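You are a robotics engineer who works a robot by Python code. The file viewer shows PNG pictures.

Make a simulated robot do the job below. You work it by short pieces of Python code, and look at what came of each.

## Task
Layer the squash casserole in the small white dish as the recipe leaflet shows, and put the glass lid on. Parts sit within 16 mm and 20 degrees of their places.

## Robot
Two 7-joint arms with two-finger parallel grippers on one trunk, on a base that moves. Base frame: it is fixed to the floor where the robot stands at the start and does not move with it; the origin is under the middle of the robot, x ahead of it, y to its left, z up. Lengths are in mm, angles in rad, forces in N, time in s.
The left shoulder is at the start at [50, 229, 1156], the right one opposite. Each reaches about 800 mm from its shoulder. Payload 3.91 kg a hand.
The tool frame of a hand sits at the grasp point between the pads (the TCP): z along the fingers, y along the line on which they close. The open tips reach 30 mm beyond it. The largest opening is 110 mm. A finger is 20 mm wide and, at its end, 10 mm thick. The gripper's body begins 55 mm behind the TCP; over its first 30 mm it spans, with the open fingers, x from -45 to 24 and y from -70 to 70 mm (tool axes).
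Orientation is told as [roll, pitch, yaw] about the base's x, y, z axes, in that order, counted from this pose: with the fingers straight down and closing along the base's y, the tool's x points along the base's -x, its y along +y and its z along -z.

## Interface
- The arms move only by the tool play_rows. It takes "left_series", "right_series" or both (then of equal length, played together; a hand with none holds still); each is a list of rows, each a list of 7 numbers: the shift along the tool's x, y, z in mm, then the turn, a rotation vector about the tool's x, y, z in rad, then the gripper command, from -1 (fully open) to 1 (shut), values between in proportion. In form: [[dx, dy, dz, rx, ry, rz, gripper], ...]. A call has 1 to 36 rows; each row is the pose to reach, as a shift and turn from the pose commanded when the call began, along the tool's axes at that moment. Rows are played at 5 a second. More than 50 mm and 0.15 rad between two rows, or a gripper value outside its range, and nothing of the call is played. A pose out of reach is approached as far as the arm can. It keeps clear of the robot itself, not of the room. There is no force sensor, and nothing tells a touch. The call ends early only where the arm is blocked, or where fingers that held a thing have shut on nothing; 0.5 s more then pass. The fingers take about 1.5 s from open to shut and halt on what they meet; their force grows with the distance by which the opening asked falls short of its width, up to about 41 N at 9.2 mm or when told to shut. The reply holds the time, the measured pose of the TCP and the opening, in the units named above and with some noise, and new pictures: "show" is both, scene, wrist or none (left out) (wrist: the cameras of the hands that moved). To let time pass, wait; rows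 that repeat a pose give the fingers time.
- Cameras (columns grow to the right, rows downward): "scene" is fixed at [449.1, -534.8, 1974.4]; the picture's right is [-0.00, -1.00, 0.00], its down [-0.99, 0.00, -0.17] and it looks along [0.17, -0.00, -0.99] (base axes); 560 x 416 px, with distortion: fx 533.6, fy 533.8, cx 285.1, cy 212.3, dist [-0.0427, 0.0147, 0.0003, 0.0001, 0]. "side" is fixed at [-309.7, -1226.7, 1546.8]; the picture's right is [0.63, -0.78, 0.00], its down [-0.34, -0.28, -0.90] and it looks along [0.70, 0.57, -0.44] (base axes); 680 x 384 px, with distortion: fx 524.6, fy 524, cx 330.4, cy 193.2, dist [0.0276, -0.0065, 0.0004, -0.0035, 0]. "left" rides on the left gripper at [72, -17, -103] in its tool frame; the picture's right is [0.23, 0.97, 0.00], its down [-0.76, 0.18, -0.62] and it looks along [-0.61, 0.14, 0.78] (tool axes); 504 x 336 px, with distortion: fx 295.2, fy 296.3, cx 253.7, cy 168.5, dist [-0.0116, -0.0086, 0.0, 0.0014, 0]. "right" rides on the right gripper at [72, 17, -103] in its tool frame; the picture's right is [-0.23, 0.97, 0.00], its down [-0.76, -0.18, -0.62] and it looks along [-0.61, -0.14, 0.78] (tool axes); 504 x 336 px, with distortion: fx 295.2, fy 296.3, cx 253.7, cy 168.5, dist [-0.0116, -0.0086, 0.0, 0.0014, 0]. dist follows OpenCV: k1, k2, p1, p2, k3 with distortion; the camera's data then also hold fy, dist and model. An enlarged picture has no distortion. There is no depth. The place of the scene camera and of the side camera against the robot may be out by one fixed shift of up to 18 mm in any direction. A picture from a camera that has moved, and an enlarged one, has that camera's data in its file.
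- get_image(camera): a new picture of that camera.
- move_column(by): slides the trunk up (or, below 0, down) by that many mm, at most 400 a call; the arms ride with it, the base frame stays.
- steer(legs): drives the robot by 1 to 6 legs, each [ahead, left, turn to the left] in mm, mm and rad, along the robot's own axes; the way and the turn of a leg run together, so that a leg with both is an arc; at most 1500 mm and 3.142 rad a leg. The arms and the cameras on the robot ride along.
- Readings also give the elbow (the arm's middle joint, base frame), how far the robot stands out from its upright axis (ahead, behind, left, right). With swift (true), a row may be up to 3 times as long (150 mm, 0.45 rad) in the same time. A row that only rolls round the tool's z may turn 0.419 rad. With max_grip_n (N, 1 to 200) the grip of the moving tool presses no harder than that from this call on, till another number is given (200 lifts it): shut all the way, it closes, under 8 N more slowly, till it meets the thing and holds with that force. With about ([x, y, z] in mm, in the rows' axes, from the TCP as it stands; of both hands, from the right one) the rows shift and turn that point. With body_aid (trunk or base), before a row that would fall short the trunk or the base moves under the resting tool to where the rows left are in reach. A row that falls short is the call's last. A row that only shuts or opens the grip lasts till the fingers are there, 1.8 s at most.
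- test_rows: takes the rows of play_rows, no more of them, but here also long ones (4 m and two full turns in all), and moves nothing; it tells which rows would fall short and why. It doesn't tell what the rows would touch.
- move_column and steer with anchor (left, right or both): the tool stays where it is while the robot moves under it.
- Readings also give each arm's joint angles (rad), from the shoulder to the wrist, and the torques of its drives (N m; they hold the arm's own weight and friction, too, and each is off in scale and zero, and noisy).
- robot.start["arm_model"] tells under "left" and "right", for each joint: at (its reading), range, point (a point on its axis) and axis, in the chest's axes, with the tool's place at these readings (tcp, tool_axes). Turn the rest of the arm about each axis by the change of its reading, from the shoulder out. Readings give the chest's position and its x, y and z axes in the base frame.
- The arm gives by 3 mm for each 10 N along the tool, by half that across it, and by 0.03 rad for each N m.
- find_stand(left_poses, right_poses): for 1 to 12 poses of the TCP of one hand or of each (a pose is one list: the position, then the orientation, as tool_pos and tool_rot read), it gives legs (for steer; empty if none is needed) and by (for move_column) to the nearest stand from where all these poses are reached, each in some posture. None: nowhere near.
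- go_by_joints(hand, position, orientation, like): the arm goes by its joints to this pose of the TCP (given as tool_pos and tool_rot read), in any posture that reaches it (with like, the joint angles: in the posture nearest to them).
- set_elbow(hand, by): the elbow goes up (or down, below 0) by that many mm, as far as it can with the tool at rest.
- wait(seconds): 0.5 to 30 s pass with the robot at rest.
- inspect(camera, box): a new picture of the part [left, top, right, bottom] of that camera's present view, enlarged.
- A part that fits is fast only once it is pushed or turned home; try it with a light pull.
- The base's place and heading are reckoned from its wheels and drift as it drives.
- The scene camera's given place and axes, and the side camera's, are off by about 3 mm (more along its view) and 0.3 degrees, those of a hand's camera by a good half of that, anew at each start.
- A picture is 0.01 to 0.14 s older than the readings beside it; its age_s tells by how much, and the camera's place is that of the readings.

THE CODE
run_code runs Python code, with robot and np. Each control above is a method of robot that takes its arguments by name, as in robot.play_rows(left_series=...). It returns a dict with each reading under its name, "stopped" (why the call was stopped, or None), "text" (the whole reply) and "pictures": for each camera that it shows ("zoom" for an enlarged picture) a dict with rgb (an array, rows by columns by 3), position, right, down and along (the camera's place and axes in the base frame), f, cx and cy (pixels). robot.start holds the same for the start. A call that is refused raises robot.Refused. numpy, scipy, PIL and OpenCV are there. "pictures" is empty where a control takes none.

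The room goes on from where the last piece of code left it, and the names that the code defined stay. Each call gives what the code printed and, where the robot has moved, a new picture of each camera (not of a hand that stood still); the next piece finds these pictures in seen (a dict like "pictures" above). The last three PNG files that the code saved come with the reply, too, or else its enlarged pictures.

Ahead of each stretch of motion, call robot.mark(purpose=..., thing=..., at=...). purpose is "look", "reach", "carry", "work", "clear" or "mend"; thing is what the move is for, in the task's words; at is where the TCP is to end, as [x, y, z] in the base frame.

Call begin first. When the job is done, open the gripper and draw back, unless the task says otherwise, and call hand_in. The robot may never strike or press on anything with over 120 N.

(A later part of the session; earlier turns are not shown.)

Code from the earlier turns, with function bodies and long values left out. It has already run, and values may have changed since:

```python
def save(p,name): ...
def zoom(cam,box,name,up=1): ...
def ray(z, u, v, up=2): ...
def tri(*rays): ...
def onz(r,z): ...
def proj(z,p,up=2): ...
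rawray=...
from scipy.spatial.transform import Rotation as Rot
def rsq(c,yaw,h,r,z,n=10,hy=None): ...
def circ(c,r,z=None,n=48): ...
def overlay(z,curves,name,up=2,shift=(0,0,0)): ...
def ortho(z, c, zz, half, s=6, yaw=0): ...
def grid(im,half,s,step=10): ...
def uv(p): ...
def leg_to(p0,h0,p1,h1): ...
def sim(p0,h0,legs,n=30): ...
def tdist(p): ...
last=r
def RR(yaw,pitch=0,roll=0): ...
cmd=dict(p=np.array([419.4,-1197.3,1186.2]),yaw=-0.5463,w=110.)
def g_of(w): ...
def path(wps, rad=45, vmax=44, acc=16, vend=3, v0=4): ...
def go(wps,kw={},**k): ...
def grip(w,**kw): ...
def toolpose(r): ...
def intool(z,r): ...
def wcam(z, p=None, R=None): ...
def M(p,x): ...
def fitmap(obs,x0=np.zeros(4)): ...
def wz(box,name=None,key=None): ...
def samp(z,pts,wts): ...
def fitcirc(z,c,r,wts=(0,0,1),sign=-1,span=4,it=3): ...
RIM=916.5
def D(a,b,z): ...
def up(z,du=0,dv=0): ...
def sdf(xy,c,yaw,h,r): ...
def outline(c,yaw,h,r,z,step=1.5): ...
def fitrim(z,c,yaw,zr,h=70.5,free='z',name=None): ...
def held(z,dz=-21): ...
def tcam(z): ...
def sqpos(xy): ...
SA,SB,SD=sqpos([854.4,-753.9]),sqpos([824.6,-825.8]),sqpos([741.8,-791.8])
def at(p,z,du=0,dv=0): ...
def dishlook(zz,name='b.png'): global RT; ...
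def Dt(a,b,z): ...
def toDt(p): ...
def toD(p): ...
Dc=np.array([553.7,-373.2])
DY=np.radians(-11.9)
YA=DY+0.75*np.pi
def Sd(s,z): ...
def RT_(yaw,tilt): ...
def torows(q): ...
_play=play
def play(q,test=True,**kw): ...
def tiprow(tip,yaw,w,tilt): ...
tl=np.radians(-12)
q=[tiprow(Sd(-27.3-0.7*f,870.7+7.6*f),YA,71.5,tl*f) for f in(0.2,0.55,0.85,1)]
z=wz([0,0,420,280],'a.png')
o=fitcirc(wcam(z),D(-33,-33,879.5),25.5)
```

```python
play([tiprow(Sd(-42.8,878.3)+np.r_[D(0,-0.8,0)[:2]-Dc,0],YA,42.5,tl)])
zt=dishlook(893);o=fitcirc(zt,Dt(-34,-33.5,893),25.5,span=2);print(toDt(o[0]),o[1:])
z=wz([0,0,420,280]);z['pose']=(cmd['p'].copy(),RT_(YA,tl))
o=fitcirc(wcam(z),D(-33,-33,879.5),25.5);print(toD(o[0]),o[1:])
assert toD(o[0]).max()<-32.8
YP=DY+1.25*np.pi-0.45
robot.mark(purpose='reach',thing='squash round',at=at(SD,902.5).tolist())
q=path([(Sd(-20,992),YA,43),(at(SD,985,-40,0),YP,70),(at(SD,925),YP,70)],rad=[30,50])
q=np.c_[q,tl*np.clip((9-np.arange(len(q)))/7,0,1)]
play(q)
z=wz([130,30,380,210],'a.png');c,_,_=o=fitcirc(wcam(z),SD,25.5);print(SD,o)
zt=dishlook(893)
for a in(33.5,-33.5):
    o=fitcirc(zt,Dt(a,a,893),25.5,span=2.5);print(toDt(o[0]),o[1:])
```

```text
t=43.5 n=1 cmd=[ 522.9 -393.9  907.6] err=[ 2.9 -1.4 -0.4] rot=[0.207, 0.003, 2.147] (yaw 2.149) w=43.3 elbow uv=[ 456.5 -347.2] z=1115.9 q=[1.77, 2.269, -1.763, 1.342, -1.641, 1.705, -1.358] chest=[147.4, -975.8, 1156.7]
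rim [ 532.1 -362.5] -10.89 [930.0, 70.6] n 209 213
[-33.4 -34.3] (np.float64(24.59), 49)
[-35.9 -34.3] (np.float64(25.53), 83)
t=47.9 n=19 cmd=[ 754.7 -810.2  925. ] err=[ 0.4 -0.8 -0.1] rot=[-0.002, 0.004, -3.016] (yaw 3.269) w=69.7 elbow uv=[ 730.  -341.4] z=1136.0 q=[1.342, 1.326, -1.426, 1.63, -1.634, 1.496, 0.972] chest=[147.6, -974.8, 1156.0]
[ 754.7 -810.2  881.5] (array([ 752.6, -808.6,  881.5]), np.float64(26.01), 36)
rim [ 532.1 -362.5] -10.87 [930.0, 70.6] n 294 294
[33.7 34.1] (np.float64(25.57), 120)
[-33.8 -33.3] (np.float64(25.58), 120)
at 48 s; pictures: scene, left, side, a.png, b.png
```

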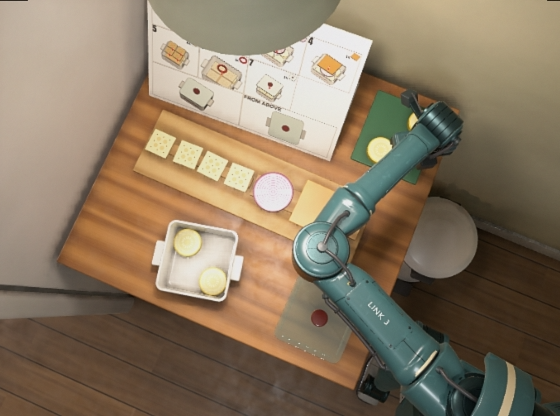

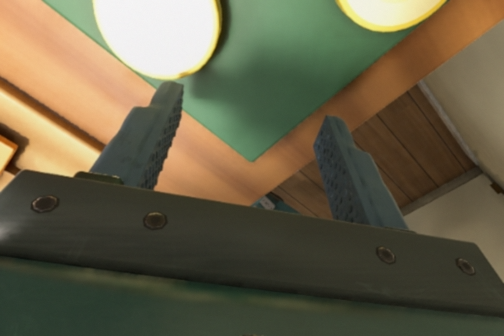

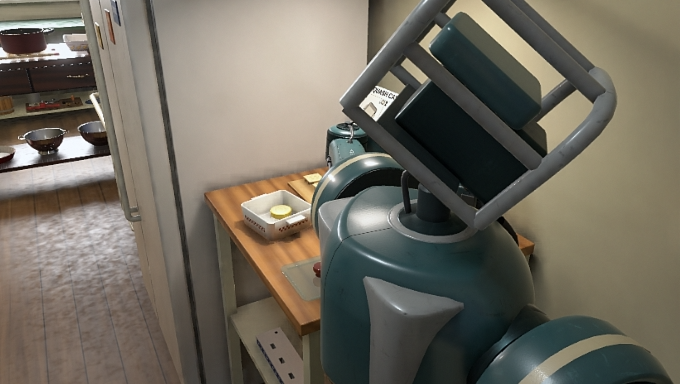

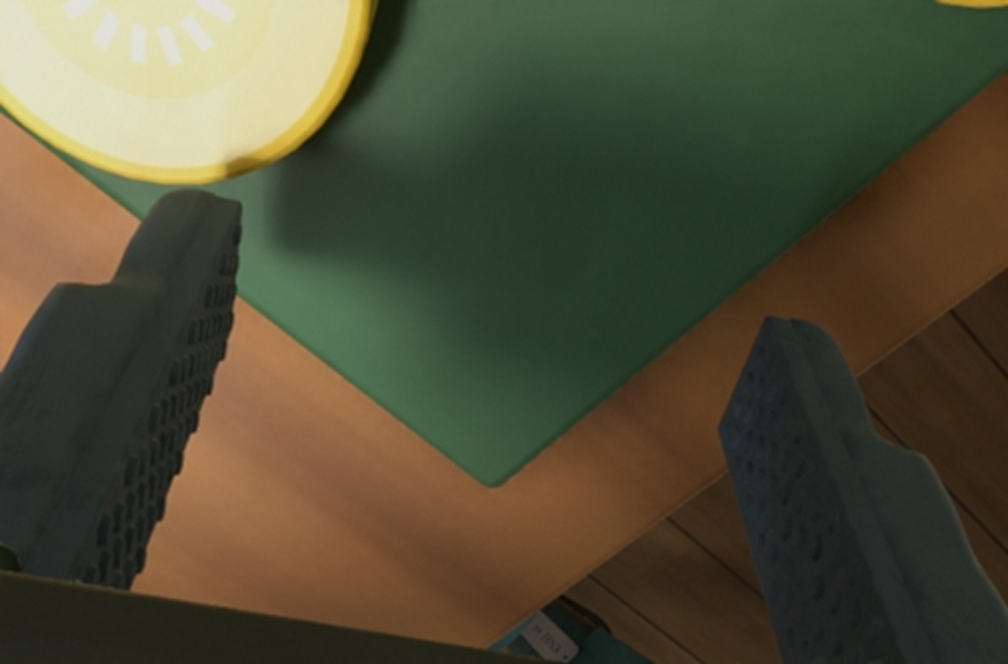

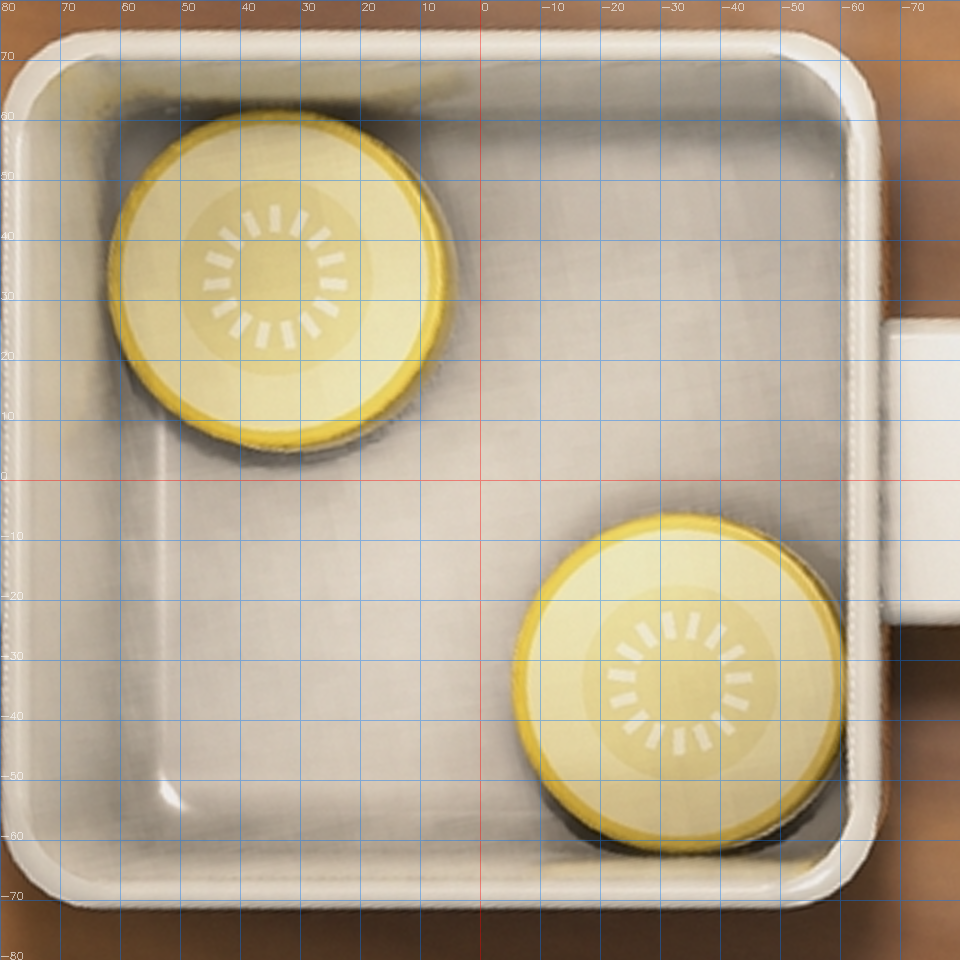

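```python
print(np.c_[[uv(x) for x in q],q[:,2],q[:,4],np.degrees(q[:,5])]);print(last['text'])
z=wz([60,0,300,160],'a.png')
g=onz(rawray('scene',379,150),895);g=sqpos(g[:2]);print(g)
c,_,_=o=fitcirc(wcam(z),g,25.5,span=6);print(o,uv(c),uv(SD))
zoom('scene',[330,80,480,200],'b.png',2)
zoom('scene',[120,90,400,380],'c.png',2)
```

```text
[[ 636.5 -156.4  918.8   42.6  -12. ]
 [ 639.2 -152.   944.5   42.7  -12. ]
 [ 646.8 -148.6  982.6   43.2  -12. ]
 [ 671.7 -169.4  991.4   45.3  -10.3]
 [ 697.  -193.3  990.9   47.4   -8.6]
 [ 722.4 -217.1  990.3   49.4   -6.9]
 [ 747.8 -240.9  989.8   51.5   -5.1]
 [ 773.1 -264.7  989.2   53.6   -3.4]
 [ 798.5 -288.6  988.7   55.7   -1.7]
 [ 823.8 -312.4  988.2   57.8   -0. ]
 [ 849.2 -336.2  987.6   59.9   -0. ]
 [ 874.6 -360.   987.1   62.    -0. ]
 [ 899.9 -383.8  986.5   64.1   -0. ]
 [ 925.3 -407.7  986.    66.2   -0. ]
 [ 951.1 -431.2  984.3   68.3   -0. ]
 [ 978.1 -447.   968.7   69.7   -0. ]
 [ 996.5 -450.8  947.2   70.    -0. ]
 [1006.8 -450.9  931.8   70.    -0. ]
 [1011.3 -450.9  925.    70.    -0. ]]
t: 47.9
left_tool_pos: [755.1, -811.0, 924.9]
left_tool_rot: [-0.002, 0.004, -3.016]
left_grip_width: 69.7
left_joint angles: [1.342, 1.326, -1.426, 1.63, -1.634, 1.496, 0.972]
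left_joint torques: [8.35, 3.02, 5.99, 0.34, -0.06, -0.1, -0.04]
left_elbow: [538.6, -599.5, 1136.0]
right_tool_pos: [246.2, -1445.6, 1162.5]
right_tool_rot: [0.0, 0.0, -0.547]
right_grip_width: 109.8
right_joint angles: [-0.075, 2.007, 0.501, 2.007, -0.995, 1.728, -2.529]
right_joint torques: [8.01, 11.55, 3.56, -2.66, 0.04, 0.04, -0.04]
right_elbow: [-49.4, -1447.1, 1294.6]
left joints allow a turn about the tool's z of: [3.84, -1.92]
trunk travel left (down, up): [-376.0, 127.0]
robot x, y, heading: [144.5, -973.4, -0.549]
stands out: [504.0, 295.0, 582.0, 579.0]
chest position: [147.6, -974.8, 1156.0]
chest axes: [[0.8544, -0.5196, 0.0001], [0.5196, 0.8544, 0.0], [0.0, 0.0, 1.0]]
[ 778.8 -751.7  881.5]
(array([ 779.6, -754. ,  881.5]), np.float64(25.6), 72) [1012.3 -389.5] [1011.3 -450.9]
at 48 s; pictures: a.png, b.png, c.png
```

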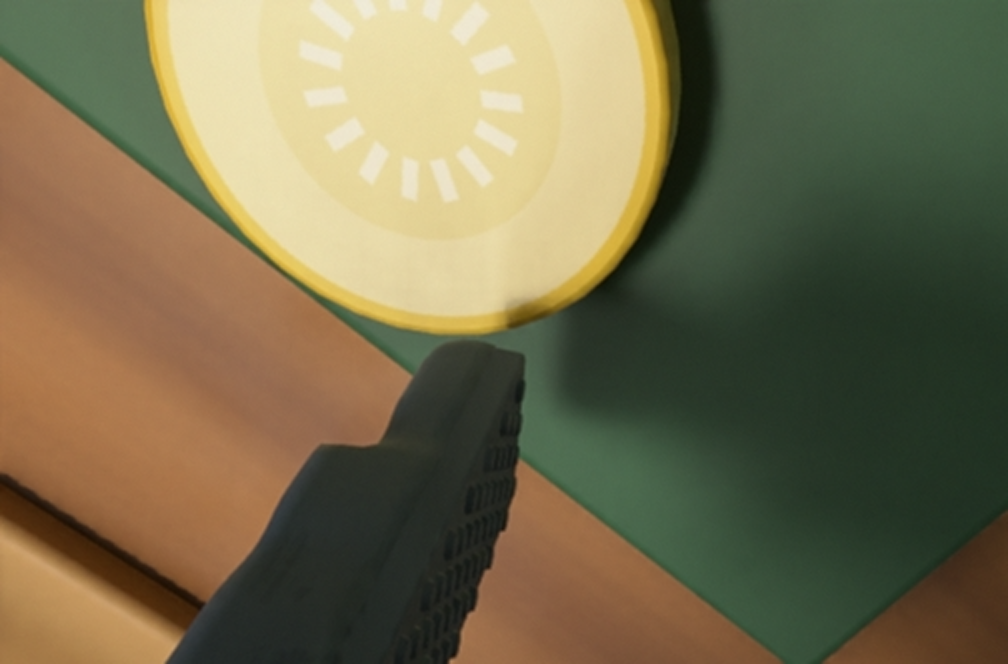

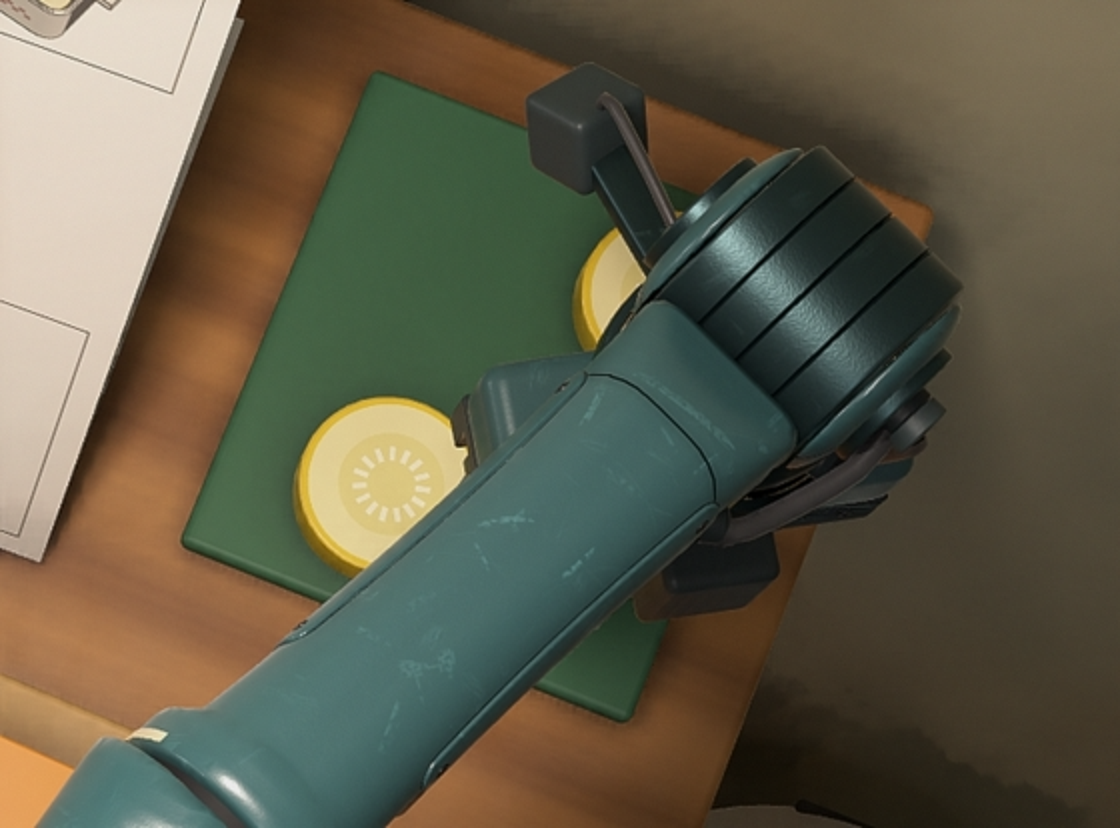

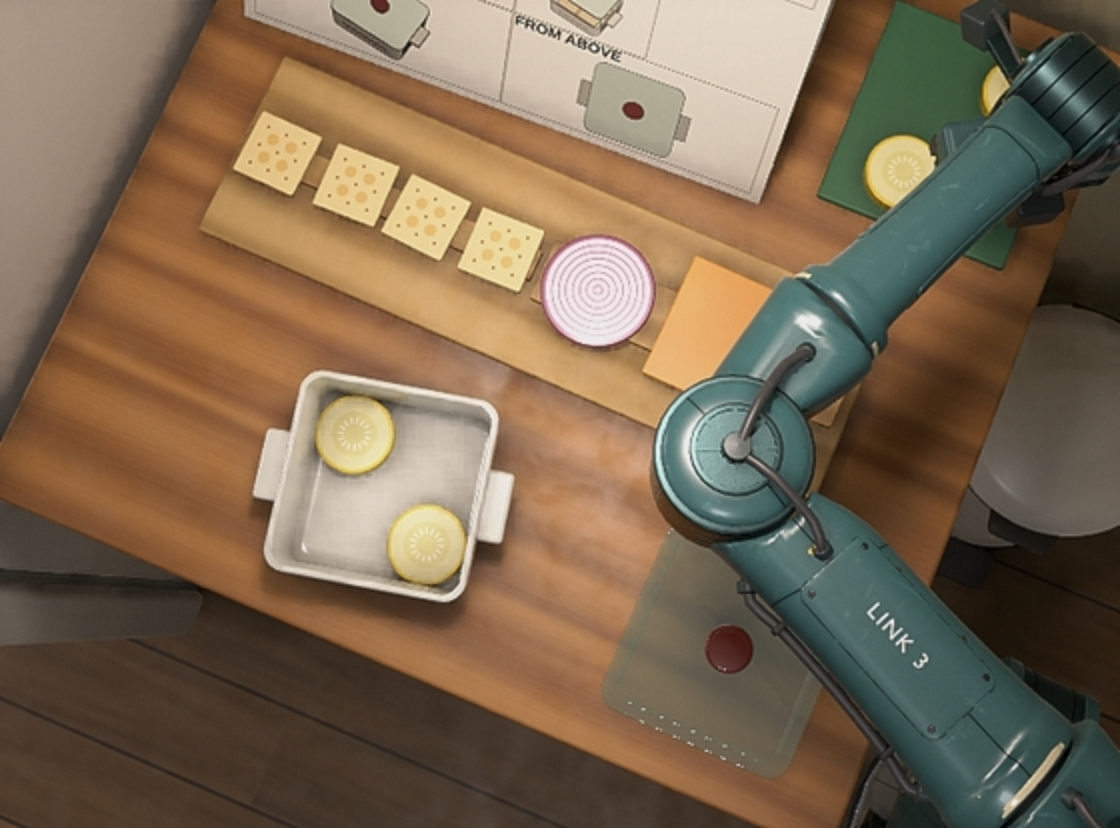

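```python
robot.mark(purpose='reach',thing='squash round',at=at(c,902.5).tolist())
YP-=0.15
go([(at(c,922),YP,70)])
z=wz([130,30,380,210],'a.png');c,_,n=o=fitcirc(wcam(z),c,25.5);print(o)
assert n>90
go([(at(c,902.5),YP,67)])
grip(50);z=wz([130,30,380,210],'a.png');held(z)
```

```text
t=49.2 n=5 cmd=[ 779.6 -754.   922. ] err=[-0.2 -0.6  0.6] rot=[0.005, 0.002, 3.124] (yaw 3.119) w=69.7 elbow uv=[ 717.9 -332.6] z=1138.9 q=[1.321, 1.379, -1.41, 1.485, -1.609, 1.478, 0.634] chest=[147.6, -974.8, 1156.0]
(array([ 780.2, -753.9,  881.5]), np.float64(25.48), 120)
t=50.2 n=2 cmd=[ 780.2 -753.9  902.5] err=[ 0.3 -0.3  0.2] rot=[0.0, 0.0, 3.12] (yaw 3.119) w=66.8 elbow uv=[ 718.5 -335.5] z=1134.0 q=[1.281, 1.37, -1.426, 1.473, -1.613, 1.426, 0.625] chest=[147.6, -974.8, 1156.0]
t=51.4 n=1 cmd=[ 780.2 -753.9  902.5] err=[-0.4 -0.6  0. ] rot=[0.0, 0.0, 3.12] (yaw 3.119) w=55.2 elbow uv=[ 718.5 -335.5] z=1134.0 q=[1.283, 1.37, -1.426, 1.473, -1.613, 1.428, 0.627] chest=[147.5, -974.9, 1156.0]
held (tool axes) [ 0.9 -0.4 21. ] 25.43 117
at 51 s; pictures: scene, left, side, a.png
```

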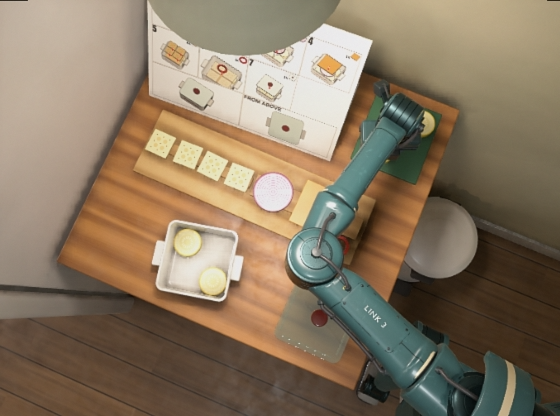

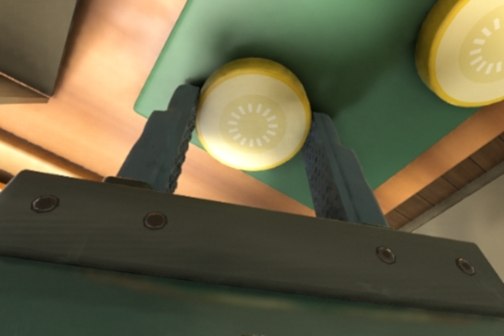

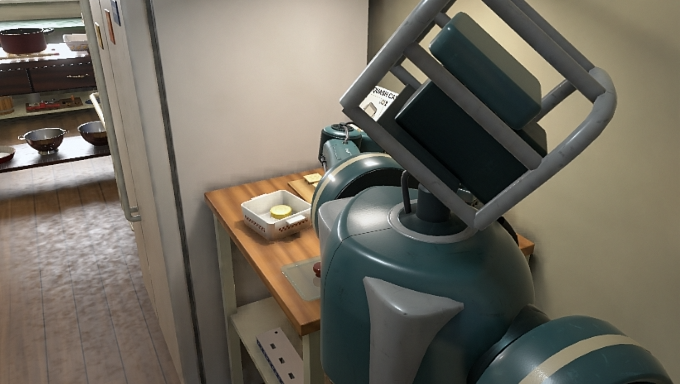

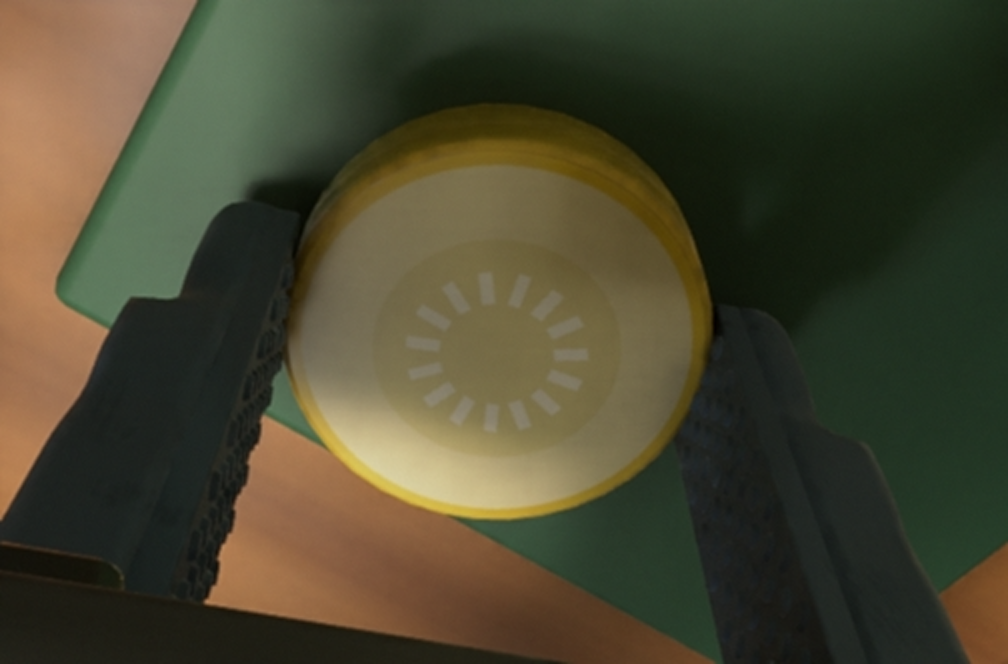

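```python
YB=DY+1.25*np.pi
robot.mark(purpose='carry',thing='squash round',at=D(-24,24,900.5).tolist())
go([(up(965,0,-3),YP,50),(up(988,-110,-5),YP+0.05,50),(D(-24.3,23.3,988),YB,50),(D(-24.3,23.3,956),YB,50)],rad=[30,70,25])
z=wz([80,0,504,280],None,'d4');x=fitrim(wcam(z),Dc,DY,RIM,h=70.6,free=None,name='a.png');hd=held(z)
Dc=x[:2].copy();print(Dc)
assert np.linalg.norm(Dc-[553.7,-373.2])<4
go([(D(-23.7,23.7,920)-np.r_[hd[:2],0],YB,50)],vmax=16,acc=8)
z=wz([80,0,504,280],'a.png');hd=held(z);hc=cmd['p']+hd;print(toD(hc))
for a in(33.7,-33.5):
    o=fitcirc(wcam(z),D(a,a,879.5),25.5,span=3);print(toD(o[0]),o[1:],np.linalg.norm((o[0]-hc)[:2]))
zt=dishlook(912)
```

```text
t=55.2 n=17 cmd=[ 534.7 -345.4  956. ] err=[ 1.3 -0.  -0.1] rot=[-0.002, 0.003, -2.564] (yaw 3.719) w=55.2 elbow uv=[ 448.5 -350.2] z=1165.6 q=[1.499, 2.29, -1.616, 1.288, -1.501, 1.485, 0.119] chest=[147.1, -975.6, 1156.1]
rim [ 553.7 -373.2] -12.02 [916.5, 70.6] n 139 147
held (tool axes) [ 1.  -0.5 21. ] 25.4 120
[ 553.7 -373.2]
t=56.6 n=4 cmd=[ 534.8 -346.1  920. ] err=[ 1.8 -0.2 -0.6] rot=[0.0, 0.003, -2.564] (yaw 3.719) w=55.2 elbow uv=[ 450.3 -348.8] z=1152.9 q=[1.571, 2.279, -1.726, 1.279, -1.527, 1.419, 0.12] chest=[147.0, -975.6, 1156.2]
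held (tool axes) [ 1.  -0.5 21. ] 25.4 120
[-23.7  23.7]
[32.8 34.5] (np.float64(25.59), 78) 57.46396803833438
[-34.9 -33.4] (np.float64(25.7), 45) 58.234649753376274
rim [ 532.1 -362.6] -10.84 [930.0, 70.6] n 207 209
at 57 s; pictures: scene, left, side, a.png, b.png
```

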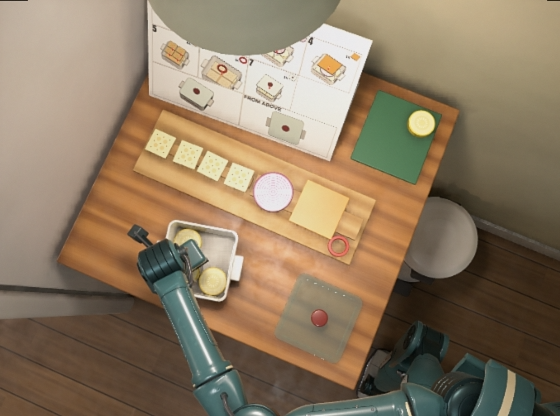

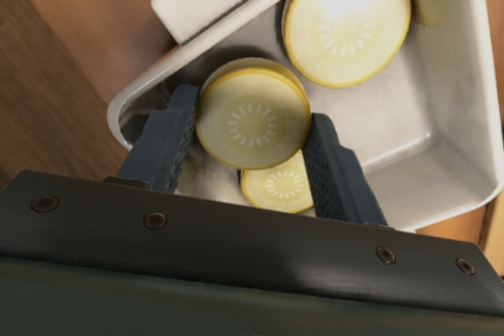

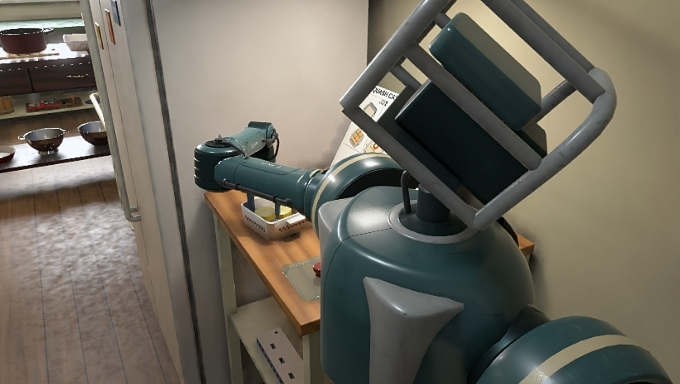

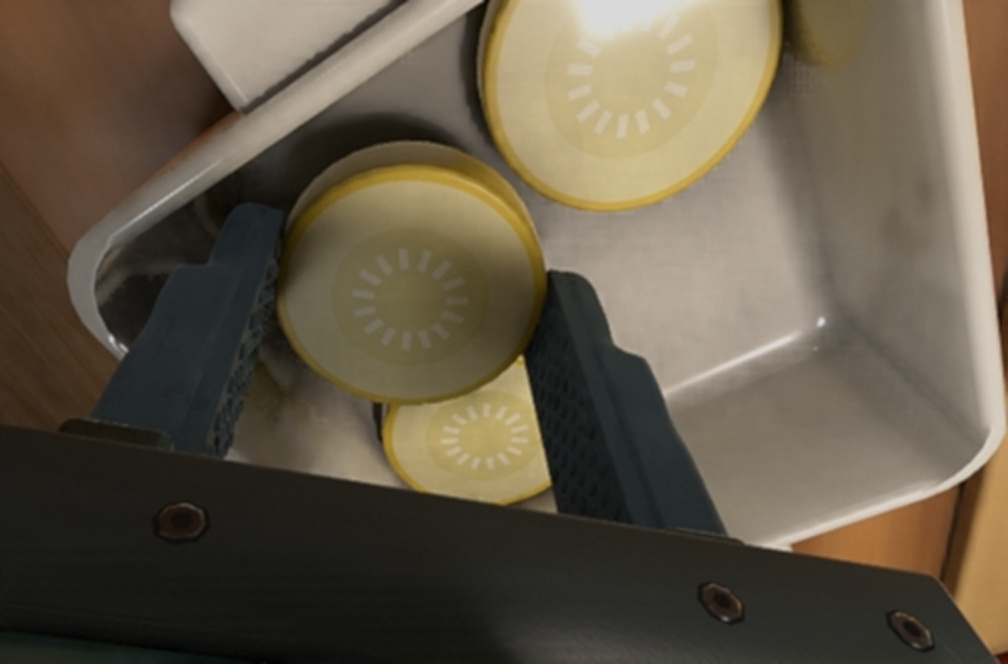

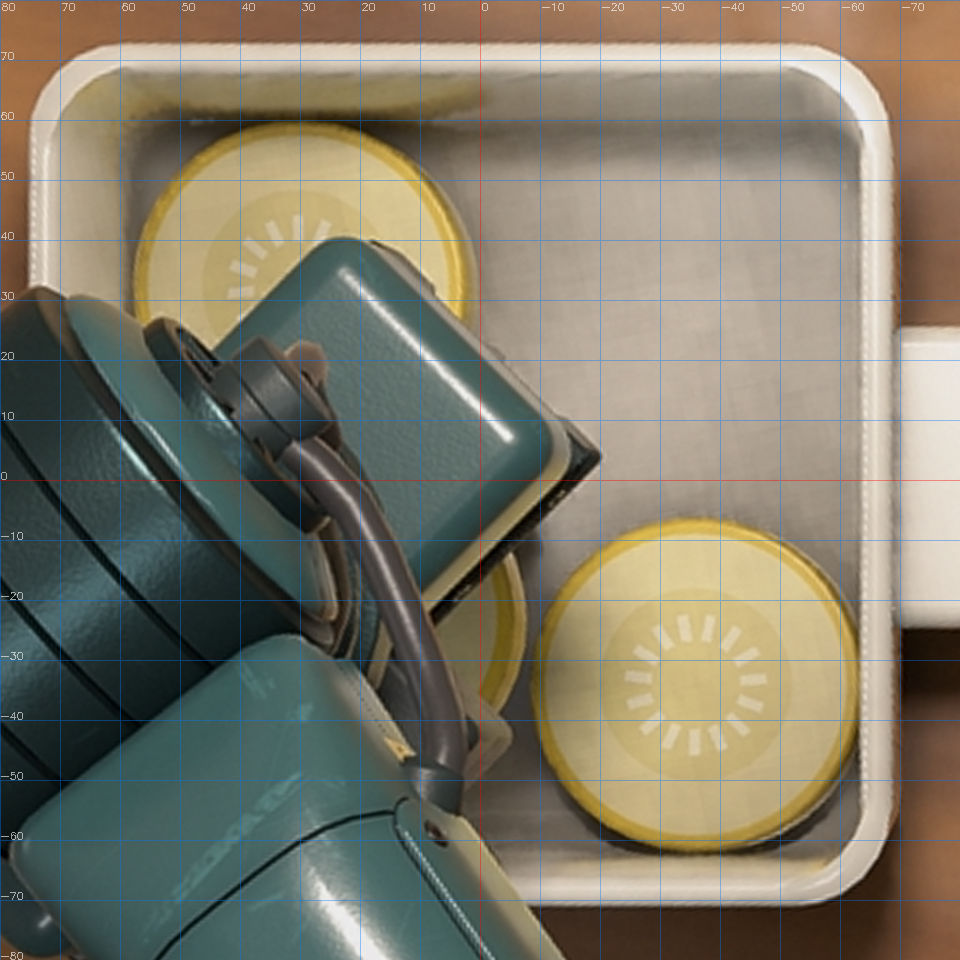

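```python
def dD(a,b,z): return np.r_[cmd['p'][:2]+D(a,b,0)[:2]-Dc,z]
go([(dD(-1.2,0.1,917),YB,50),(dD(-1.2,0.1,900.7),YB,50)],rad=1,vmax=7,acc=6)
z=wz([80,0,504,280]);held(z)
robot.mark(purpose='clear',thing='squash round',at=up(985).tolist())
play([np.r_[dD(1.1,-1.1,900.7),YB,60]],test=False)
z=wz([80,0,504,280],'a.png');held(z);zt=dishlook(893)
```

```text
t=57.8 n=4 cmd=[ 533.7 -345.7  900.7] err=[ 0.7 -1.7  1.1] rot=[0.0, 0.005, -2.564] (yaw 3.719) w=55.2 elbow uv=[ 447.3 -346.5] z=1148.5 q=[1.593, 2.276, -1.785, 1.271, -1.529, 1.374, 0.117] chest=[146.9, -975.7, 1156.3]
held (tool axes) [ 1.  -0.5 21. ] 25.4 119
t=58.4 n=1 cmd=[ 534.5 -347.   900.7] err=[ 0.3 -0.3 -1.6] rot=[0.0, 0.003, -2.564] (yaw 3.719) w=60.2 elbow uv=[ 451.6 -346.4] z=1148.2 q=[1.593, 2.274, -1.787, 1.274, -1.529, 1.372, 0.12] chest=[147.0, -975.7, 1156.2]
held (tool axes) [ 0.3 -1.8 21. ] 25.62 120
rim [ 532.1 -362.5] -10.83 [930.0, 70.6] n 208 210
at 58 s; pictures: scene, left, side, a.png, b.png
```

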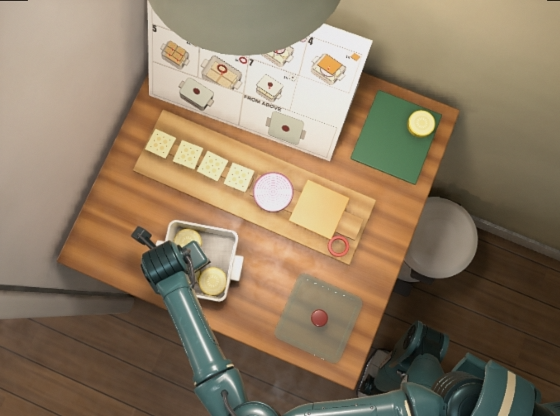

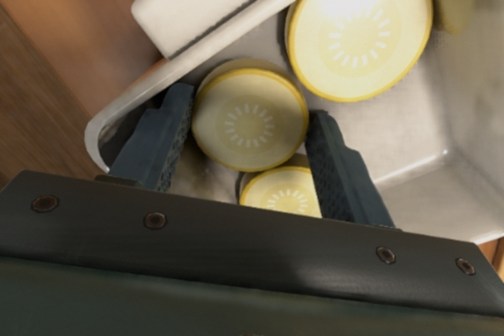

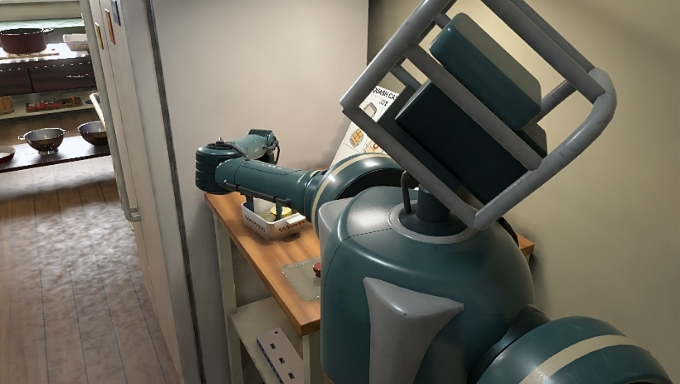

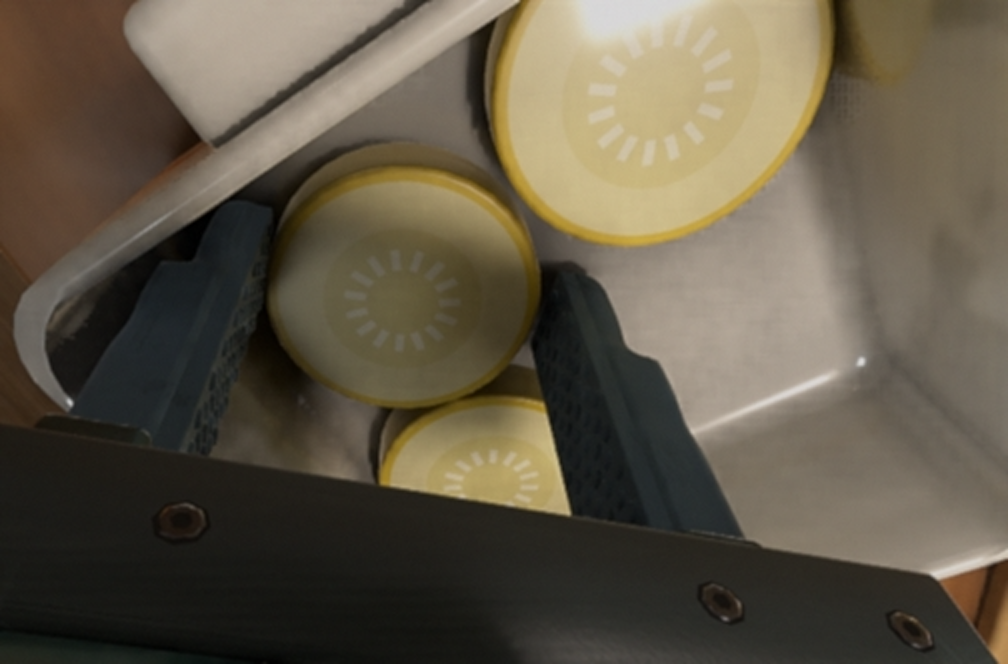

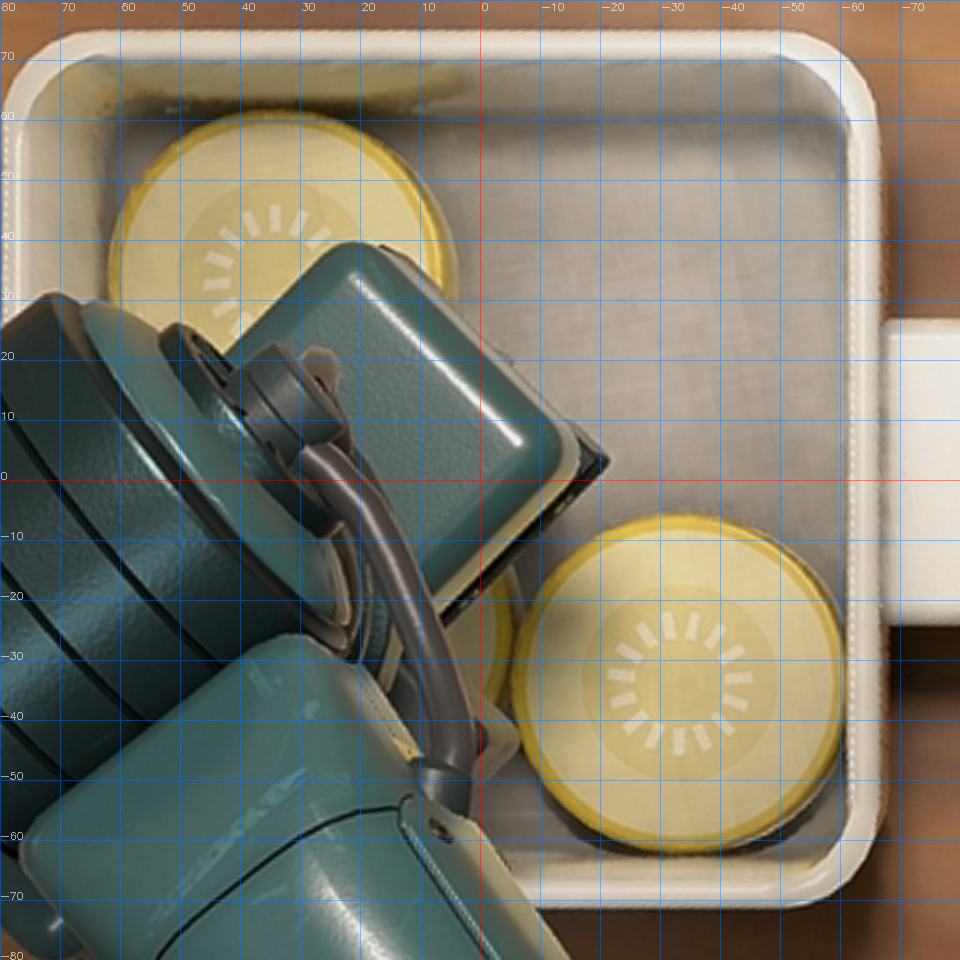

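```python
base=cmd['p'].copy();e=np.r_[D(-1,1,0)[:2]-Dc,0]/2**.5;tl=np.radians(12)
robot.mark(purpose='work',thing='squash round',at=(at(base,907)).tolist())
play([tiprow(at(base,870.7+7.8*f)+0.5*f*e,YB,60,tl*f) for f in(0.2,0.55,0.85,1)])
play([tiprow(at(base,878.5)+s*e,YB,w,tl) for s,w in((1,54),(3,48),(5,46))])
z=wz([80,0,504,280],'c.png');z['pose']=(cmd['p'].copy(),RT_(YB,tl))
o=fitcirc(wcam(z),D(-30,29,879.5),25.5);print(toD(o[0]),o[1:])
assert last['left_grip_width']<49
zq=zoom('scene',[340,85,450,190],'zt.jpg',2);o=fitcirc(zq,[824.6,-825.8,894.7],25.5);print(o);assert o[2]>100
YP=np.radians(222)
robot.mark(purpose='reach',thing='squash round',at=at(SB,902.5).tolist())
q=path([(at(base,992)-12*e,YB,46),(at(SB,990,-230,20),YP,70),(at(SB,975,-15,0),YP,70),(at(SB,925),YP,70)],rad=[30,90,40])
q=np.c_[q,tl*np.clip((9-np.arange(len(q)))/7,0,1)]
play(q)
z=wz([130,30,380,210],'a.png');c,_,_=o=fitcirc(wcam(z),SB,25.5);print(SB,o)
zt=dishlook(893)
for a,b in((33.5,34),(-33.5,-33.5),(-29,29)):
    o=fitcirc(zt,Dt(a,b,893),25.5,span=2.5);print(toDt(o[0]),o[1:])
```

```text
t=59.5 n=4 cmd=[ 537.7 -351.8  907.8] err=[ 1.1 -0.7  0.8] rot=[-0.206, 0.0, -2.561] (yaw 3.719) w=60.2 elbow uv=[ 461.7 -345.3] z=1170.9 q=[1.468, 2.239, -1.772, 1.395, -1.662, 1.365, 0.305] chest=[147.0, -975.7, 1156.2]
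t=60.7 n=3 cmd=[ 535.2 -348.1  907.8] err=[ 2.1 -1.3  0.3] rot=[-0.206, 0.0, -2.561] (yaw 3.719) w=46.0 elbow uv=[ 461.7 -345.3] z=1170.9 q=[1.47, 2.241, -1.775, 1.382, -1.658, 1.36, 0.293] chest=[147.0, -975.7, 1156.2]
[-32.2  29.3] (np.float64(25.62), 78)
(array([ 824.5, -825.8,  894.7]), np.float64(25.52), 120)
t=65.2 n=20 cmd=[ 836.8 -846.1  925. ] err=[ 1.1 -1.   0.7] rot=[0.0, -0.001, -2.414] (yaw 3.875) w=68.0 elbow uv=[ 806.8 -393.3] z=1125.7 q=[1.379, 1.033, -1.396, 1.162, -1.665, 1.541, 1.398] chest=[147.0, -975.6, 1156.4]
[ 836.8 -846.1  881.5] (array([ 838.2, -844.6,  881.5]), np.float64(25.54), 120)
rim [ 532.2 -362.5] -10.86 [930.0, 70.6] n 293 294
[33.7 34.1] (np.float64(25.57), 120)
[-33.9 -33.3] (np.float64(25.57), 120)
[-31.3  28.9] (np.float64(25.57), 120)
at 65 s; pictures: scene, left, side, c.png, a.png, b.png
```

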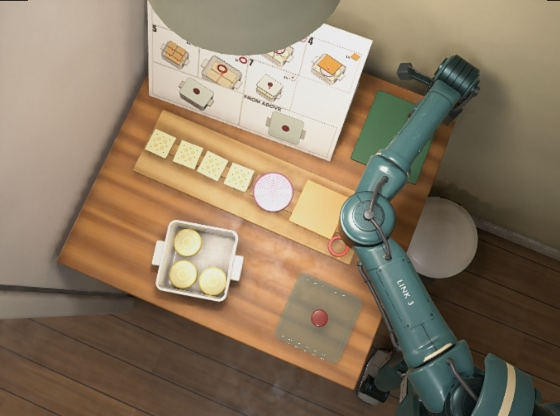

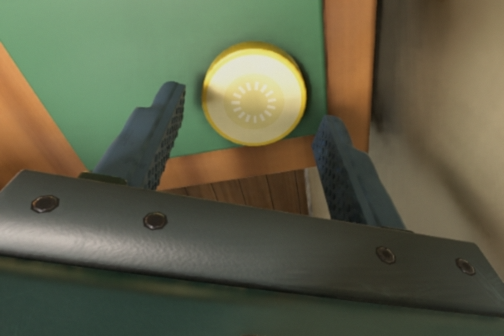

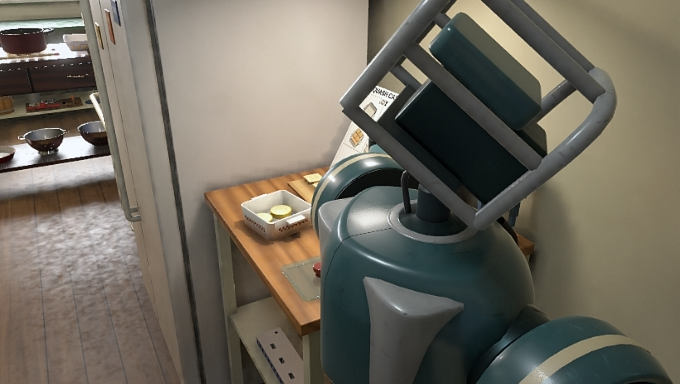

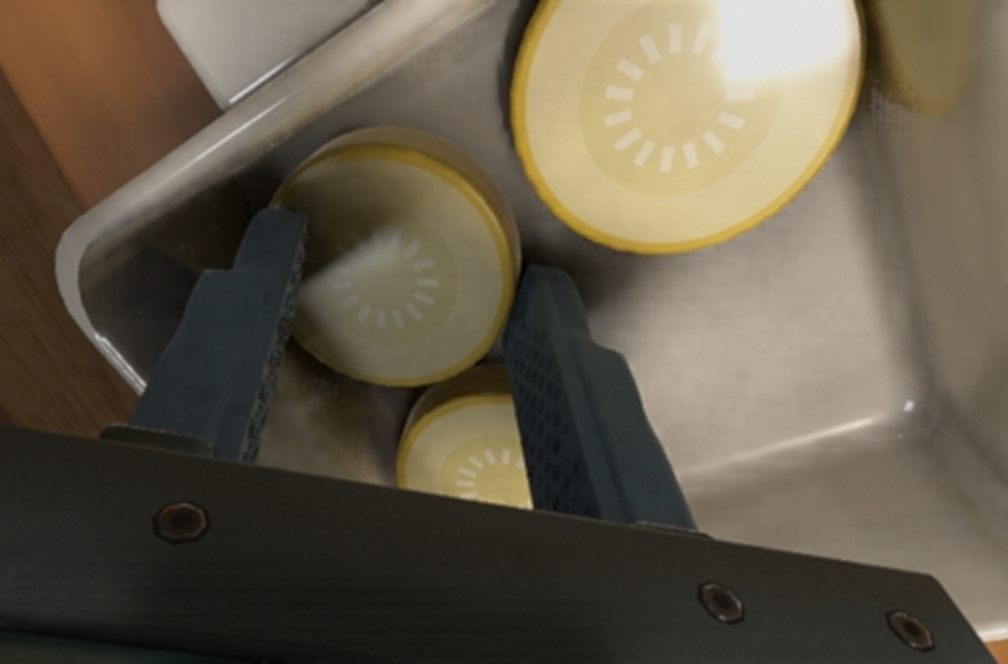

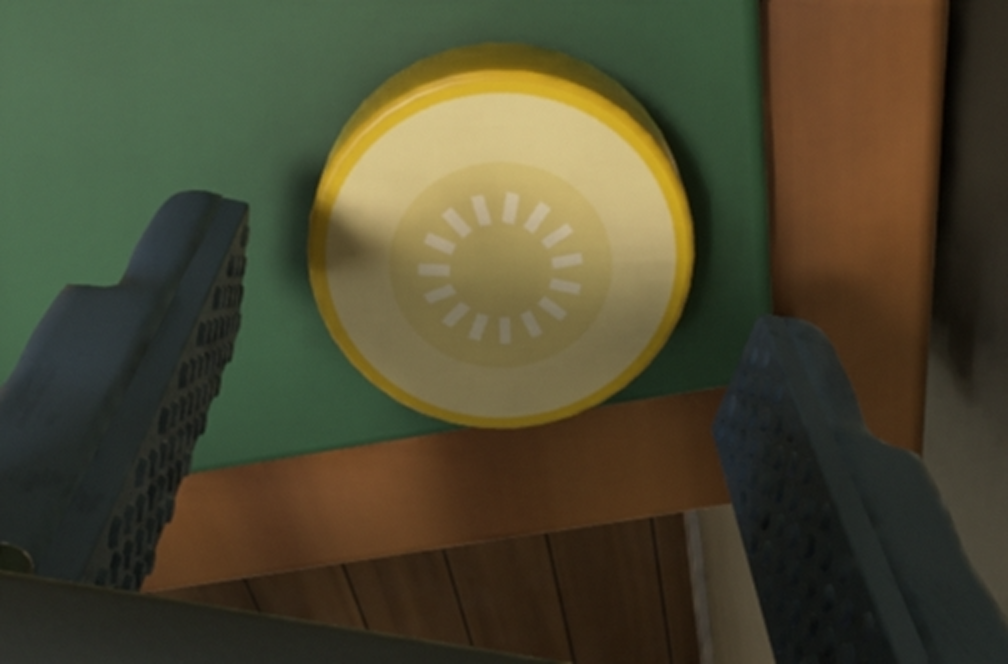

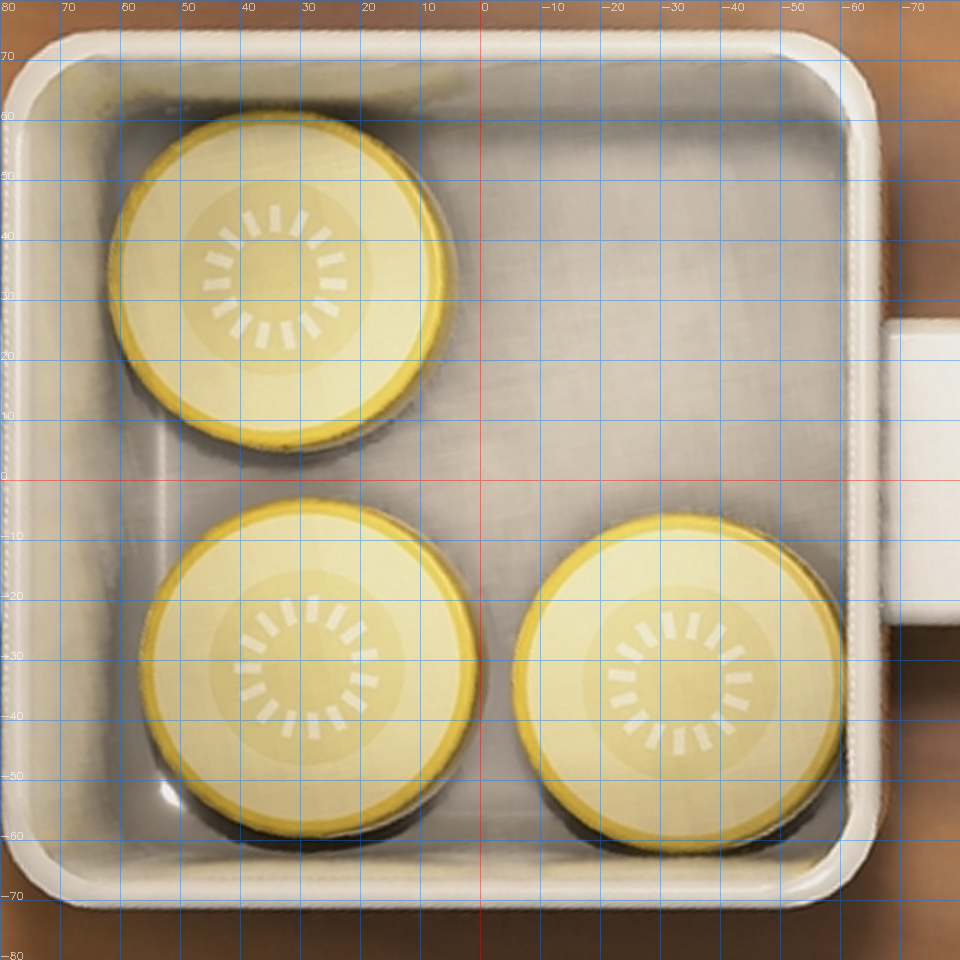

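```python
go([(at(c,902.5),YP,67)])
grip(50)
assert 53<last['left_grip_width']<57
robot.mark(purpose='carry',thing='squash round',at=D(24,-24,900.5).tolist())
go([(up(975),YP,50),(up(988,-230,15),YP,50),(D(23.5,-23.7,988),YB,50),(D(23.5,-23.7,956),YB,50)],rad=[35,90,25])
z=wz([0,0,440,280],None,'d5');x=fitrim(wcam(z),Dc,DY,RIM,h=70.6,free=None,name='c.png');hd=held(z)
Dc=x[:2].copy();print(Dc)
assert np.linalg.norm(Dc-[553.7,-373.2])<4
go([(D(23.4,-23.8,920)-np.r_[hd[:2],0],YB,50)],vmax=16,acc=8)
z=wz([0,0,440,280],'a.png');hd=held(z);hc=cmd['p']+hd;print(toD(hc))
for a,b in((33.5,34),(-33.5,-33.5),(-31,29)):
    try:
        o=fitcirc(wcam(z),D(a,b,879.5),25.5,span=3);print(toD(o[0]),o[1:],np.linalg.norm((o[0]-hc)[:2]))
    except Exception as ex: print(ex)
zt=dishlook(912)
```

```text
t=66.1 n=3 cmd=[ 838.2 -844.6  902.5] err=[1.5 0.1 0.5] rot=[-0.002, -0.001, -2.414] (yaw 3.875) w=68.0 elbow uv=[ 810.2 -395.2] z=1118.0 q=[1.339, 1.023, -1.401, 1.136, -1.667, 1.494, 1.384] chest=[147.0, -975.6, 1156.4]
t=67.1 n=1 cmd=[ 838.2 -844.6  902.5] err=[ 1.3 -0.2  0.4] rot=[-0.002, -0.001, -2.414] (yaw 3.875) w=54.8 elbow uv=[ 810.2 -395.2] z=1118.0 q=[1.339, 1.023, -1.401, 1.138, -1.669, 1.494, 1.386] chest=[147.0, -975.6, 1156.4]
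t=71.7 n=18 cmd=[ 571.8 -401.2  956. ] err=[ 0.3 -0.8 -1. ] rot=[-0.002, -0.002, -2.565] (yaw 3.719) w=55.1 elbow uv=[ 458.7 -346.7] z=1173.0 q=[1.482, 2.251, -1.602, 1.456, -1.504, 1.48, 0.323] chest=[147.0, -975.6, 1156.3]
rim [ 554.7 -373. ] -11.63 [916.5, 70.6] n 118 118
held (tool axes) [-0.1 -0.5 21. ] 25.46 120
[ 554.7 -373. ]
t=73.6 n=4 cmd=[ 573.1 -401.5  920. ] err=[1.6 0.2 0.2] rot=[-0.002, -0.002, -2.565] (yaw 3.719) w=55.1 elbow uv=[ 463.7 -342.9] z=1161.5 q=[1.531, 2.232, -1.716, 1.436, -1.524, 1.401, 0.323] chest=[147.1, -975.6, 1156.1]
held (tool axes) [-0.1 -0.5 21. ] 25.46 120
[ 23.4 -23.8]
[32.5 33.4] (np.float64(25.59), 58) 57.9581425611528
[-34.9 -34.3] (np.float64(25.5), 46) 59.19444270494373
[-31.3  27.9] (np.float64(26.34), 71) 75.29100420163682
rim [ 532.1 -362.5] -10.86 [930.0, 70.6] n 158 161
at 74 s; pictures: scene, left, side, c.png, a.png, b.png
```

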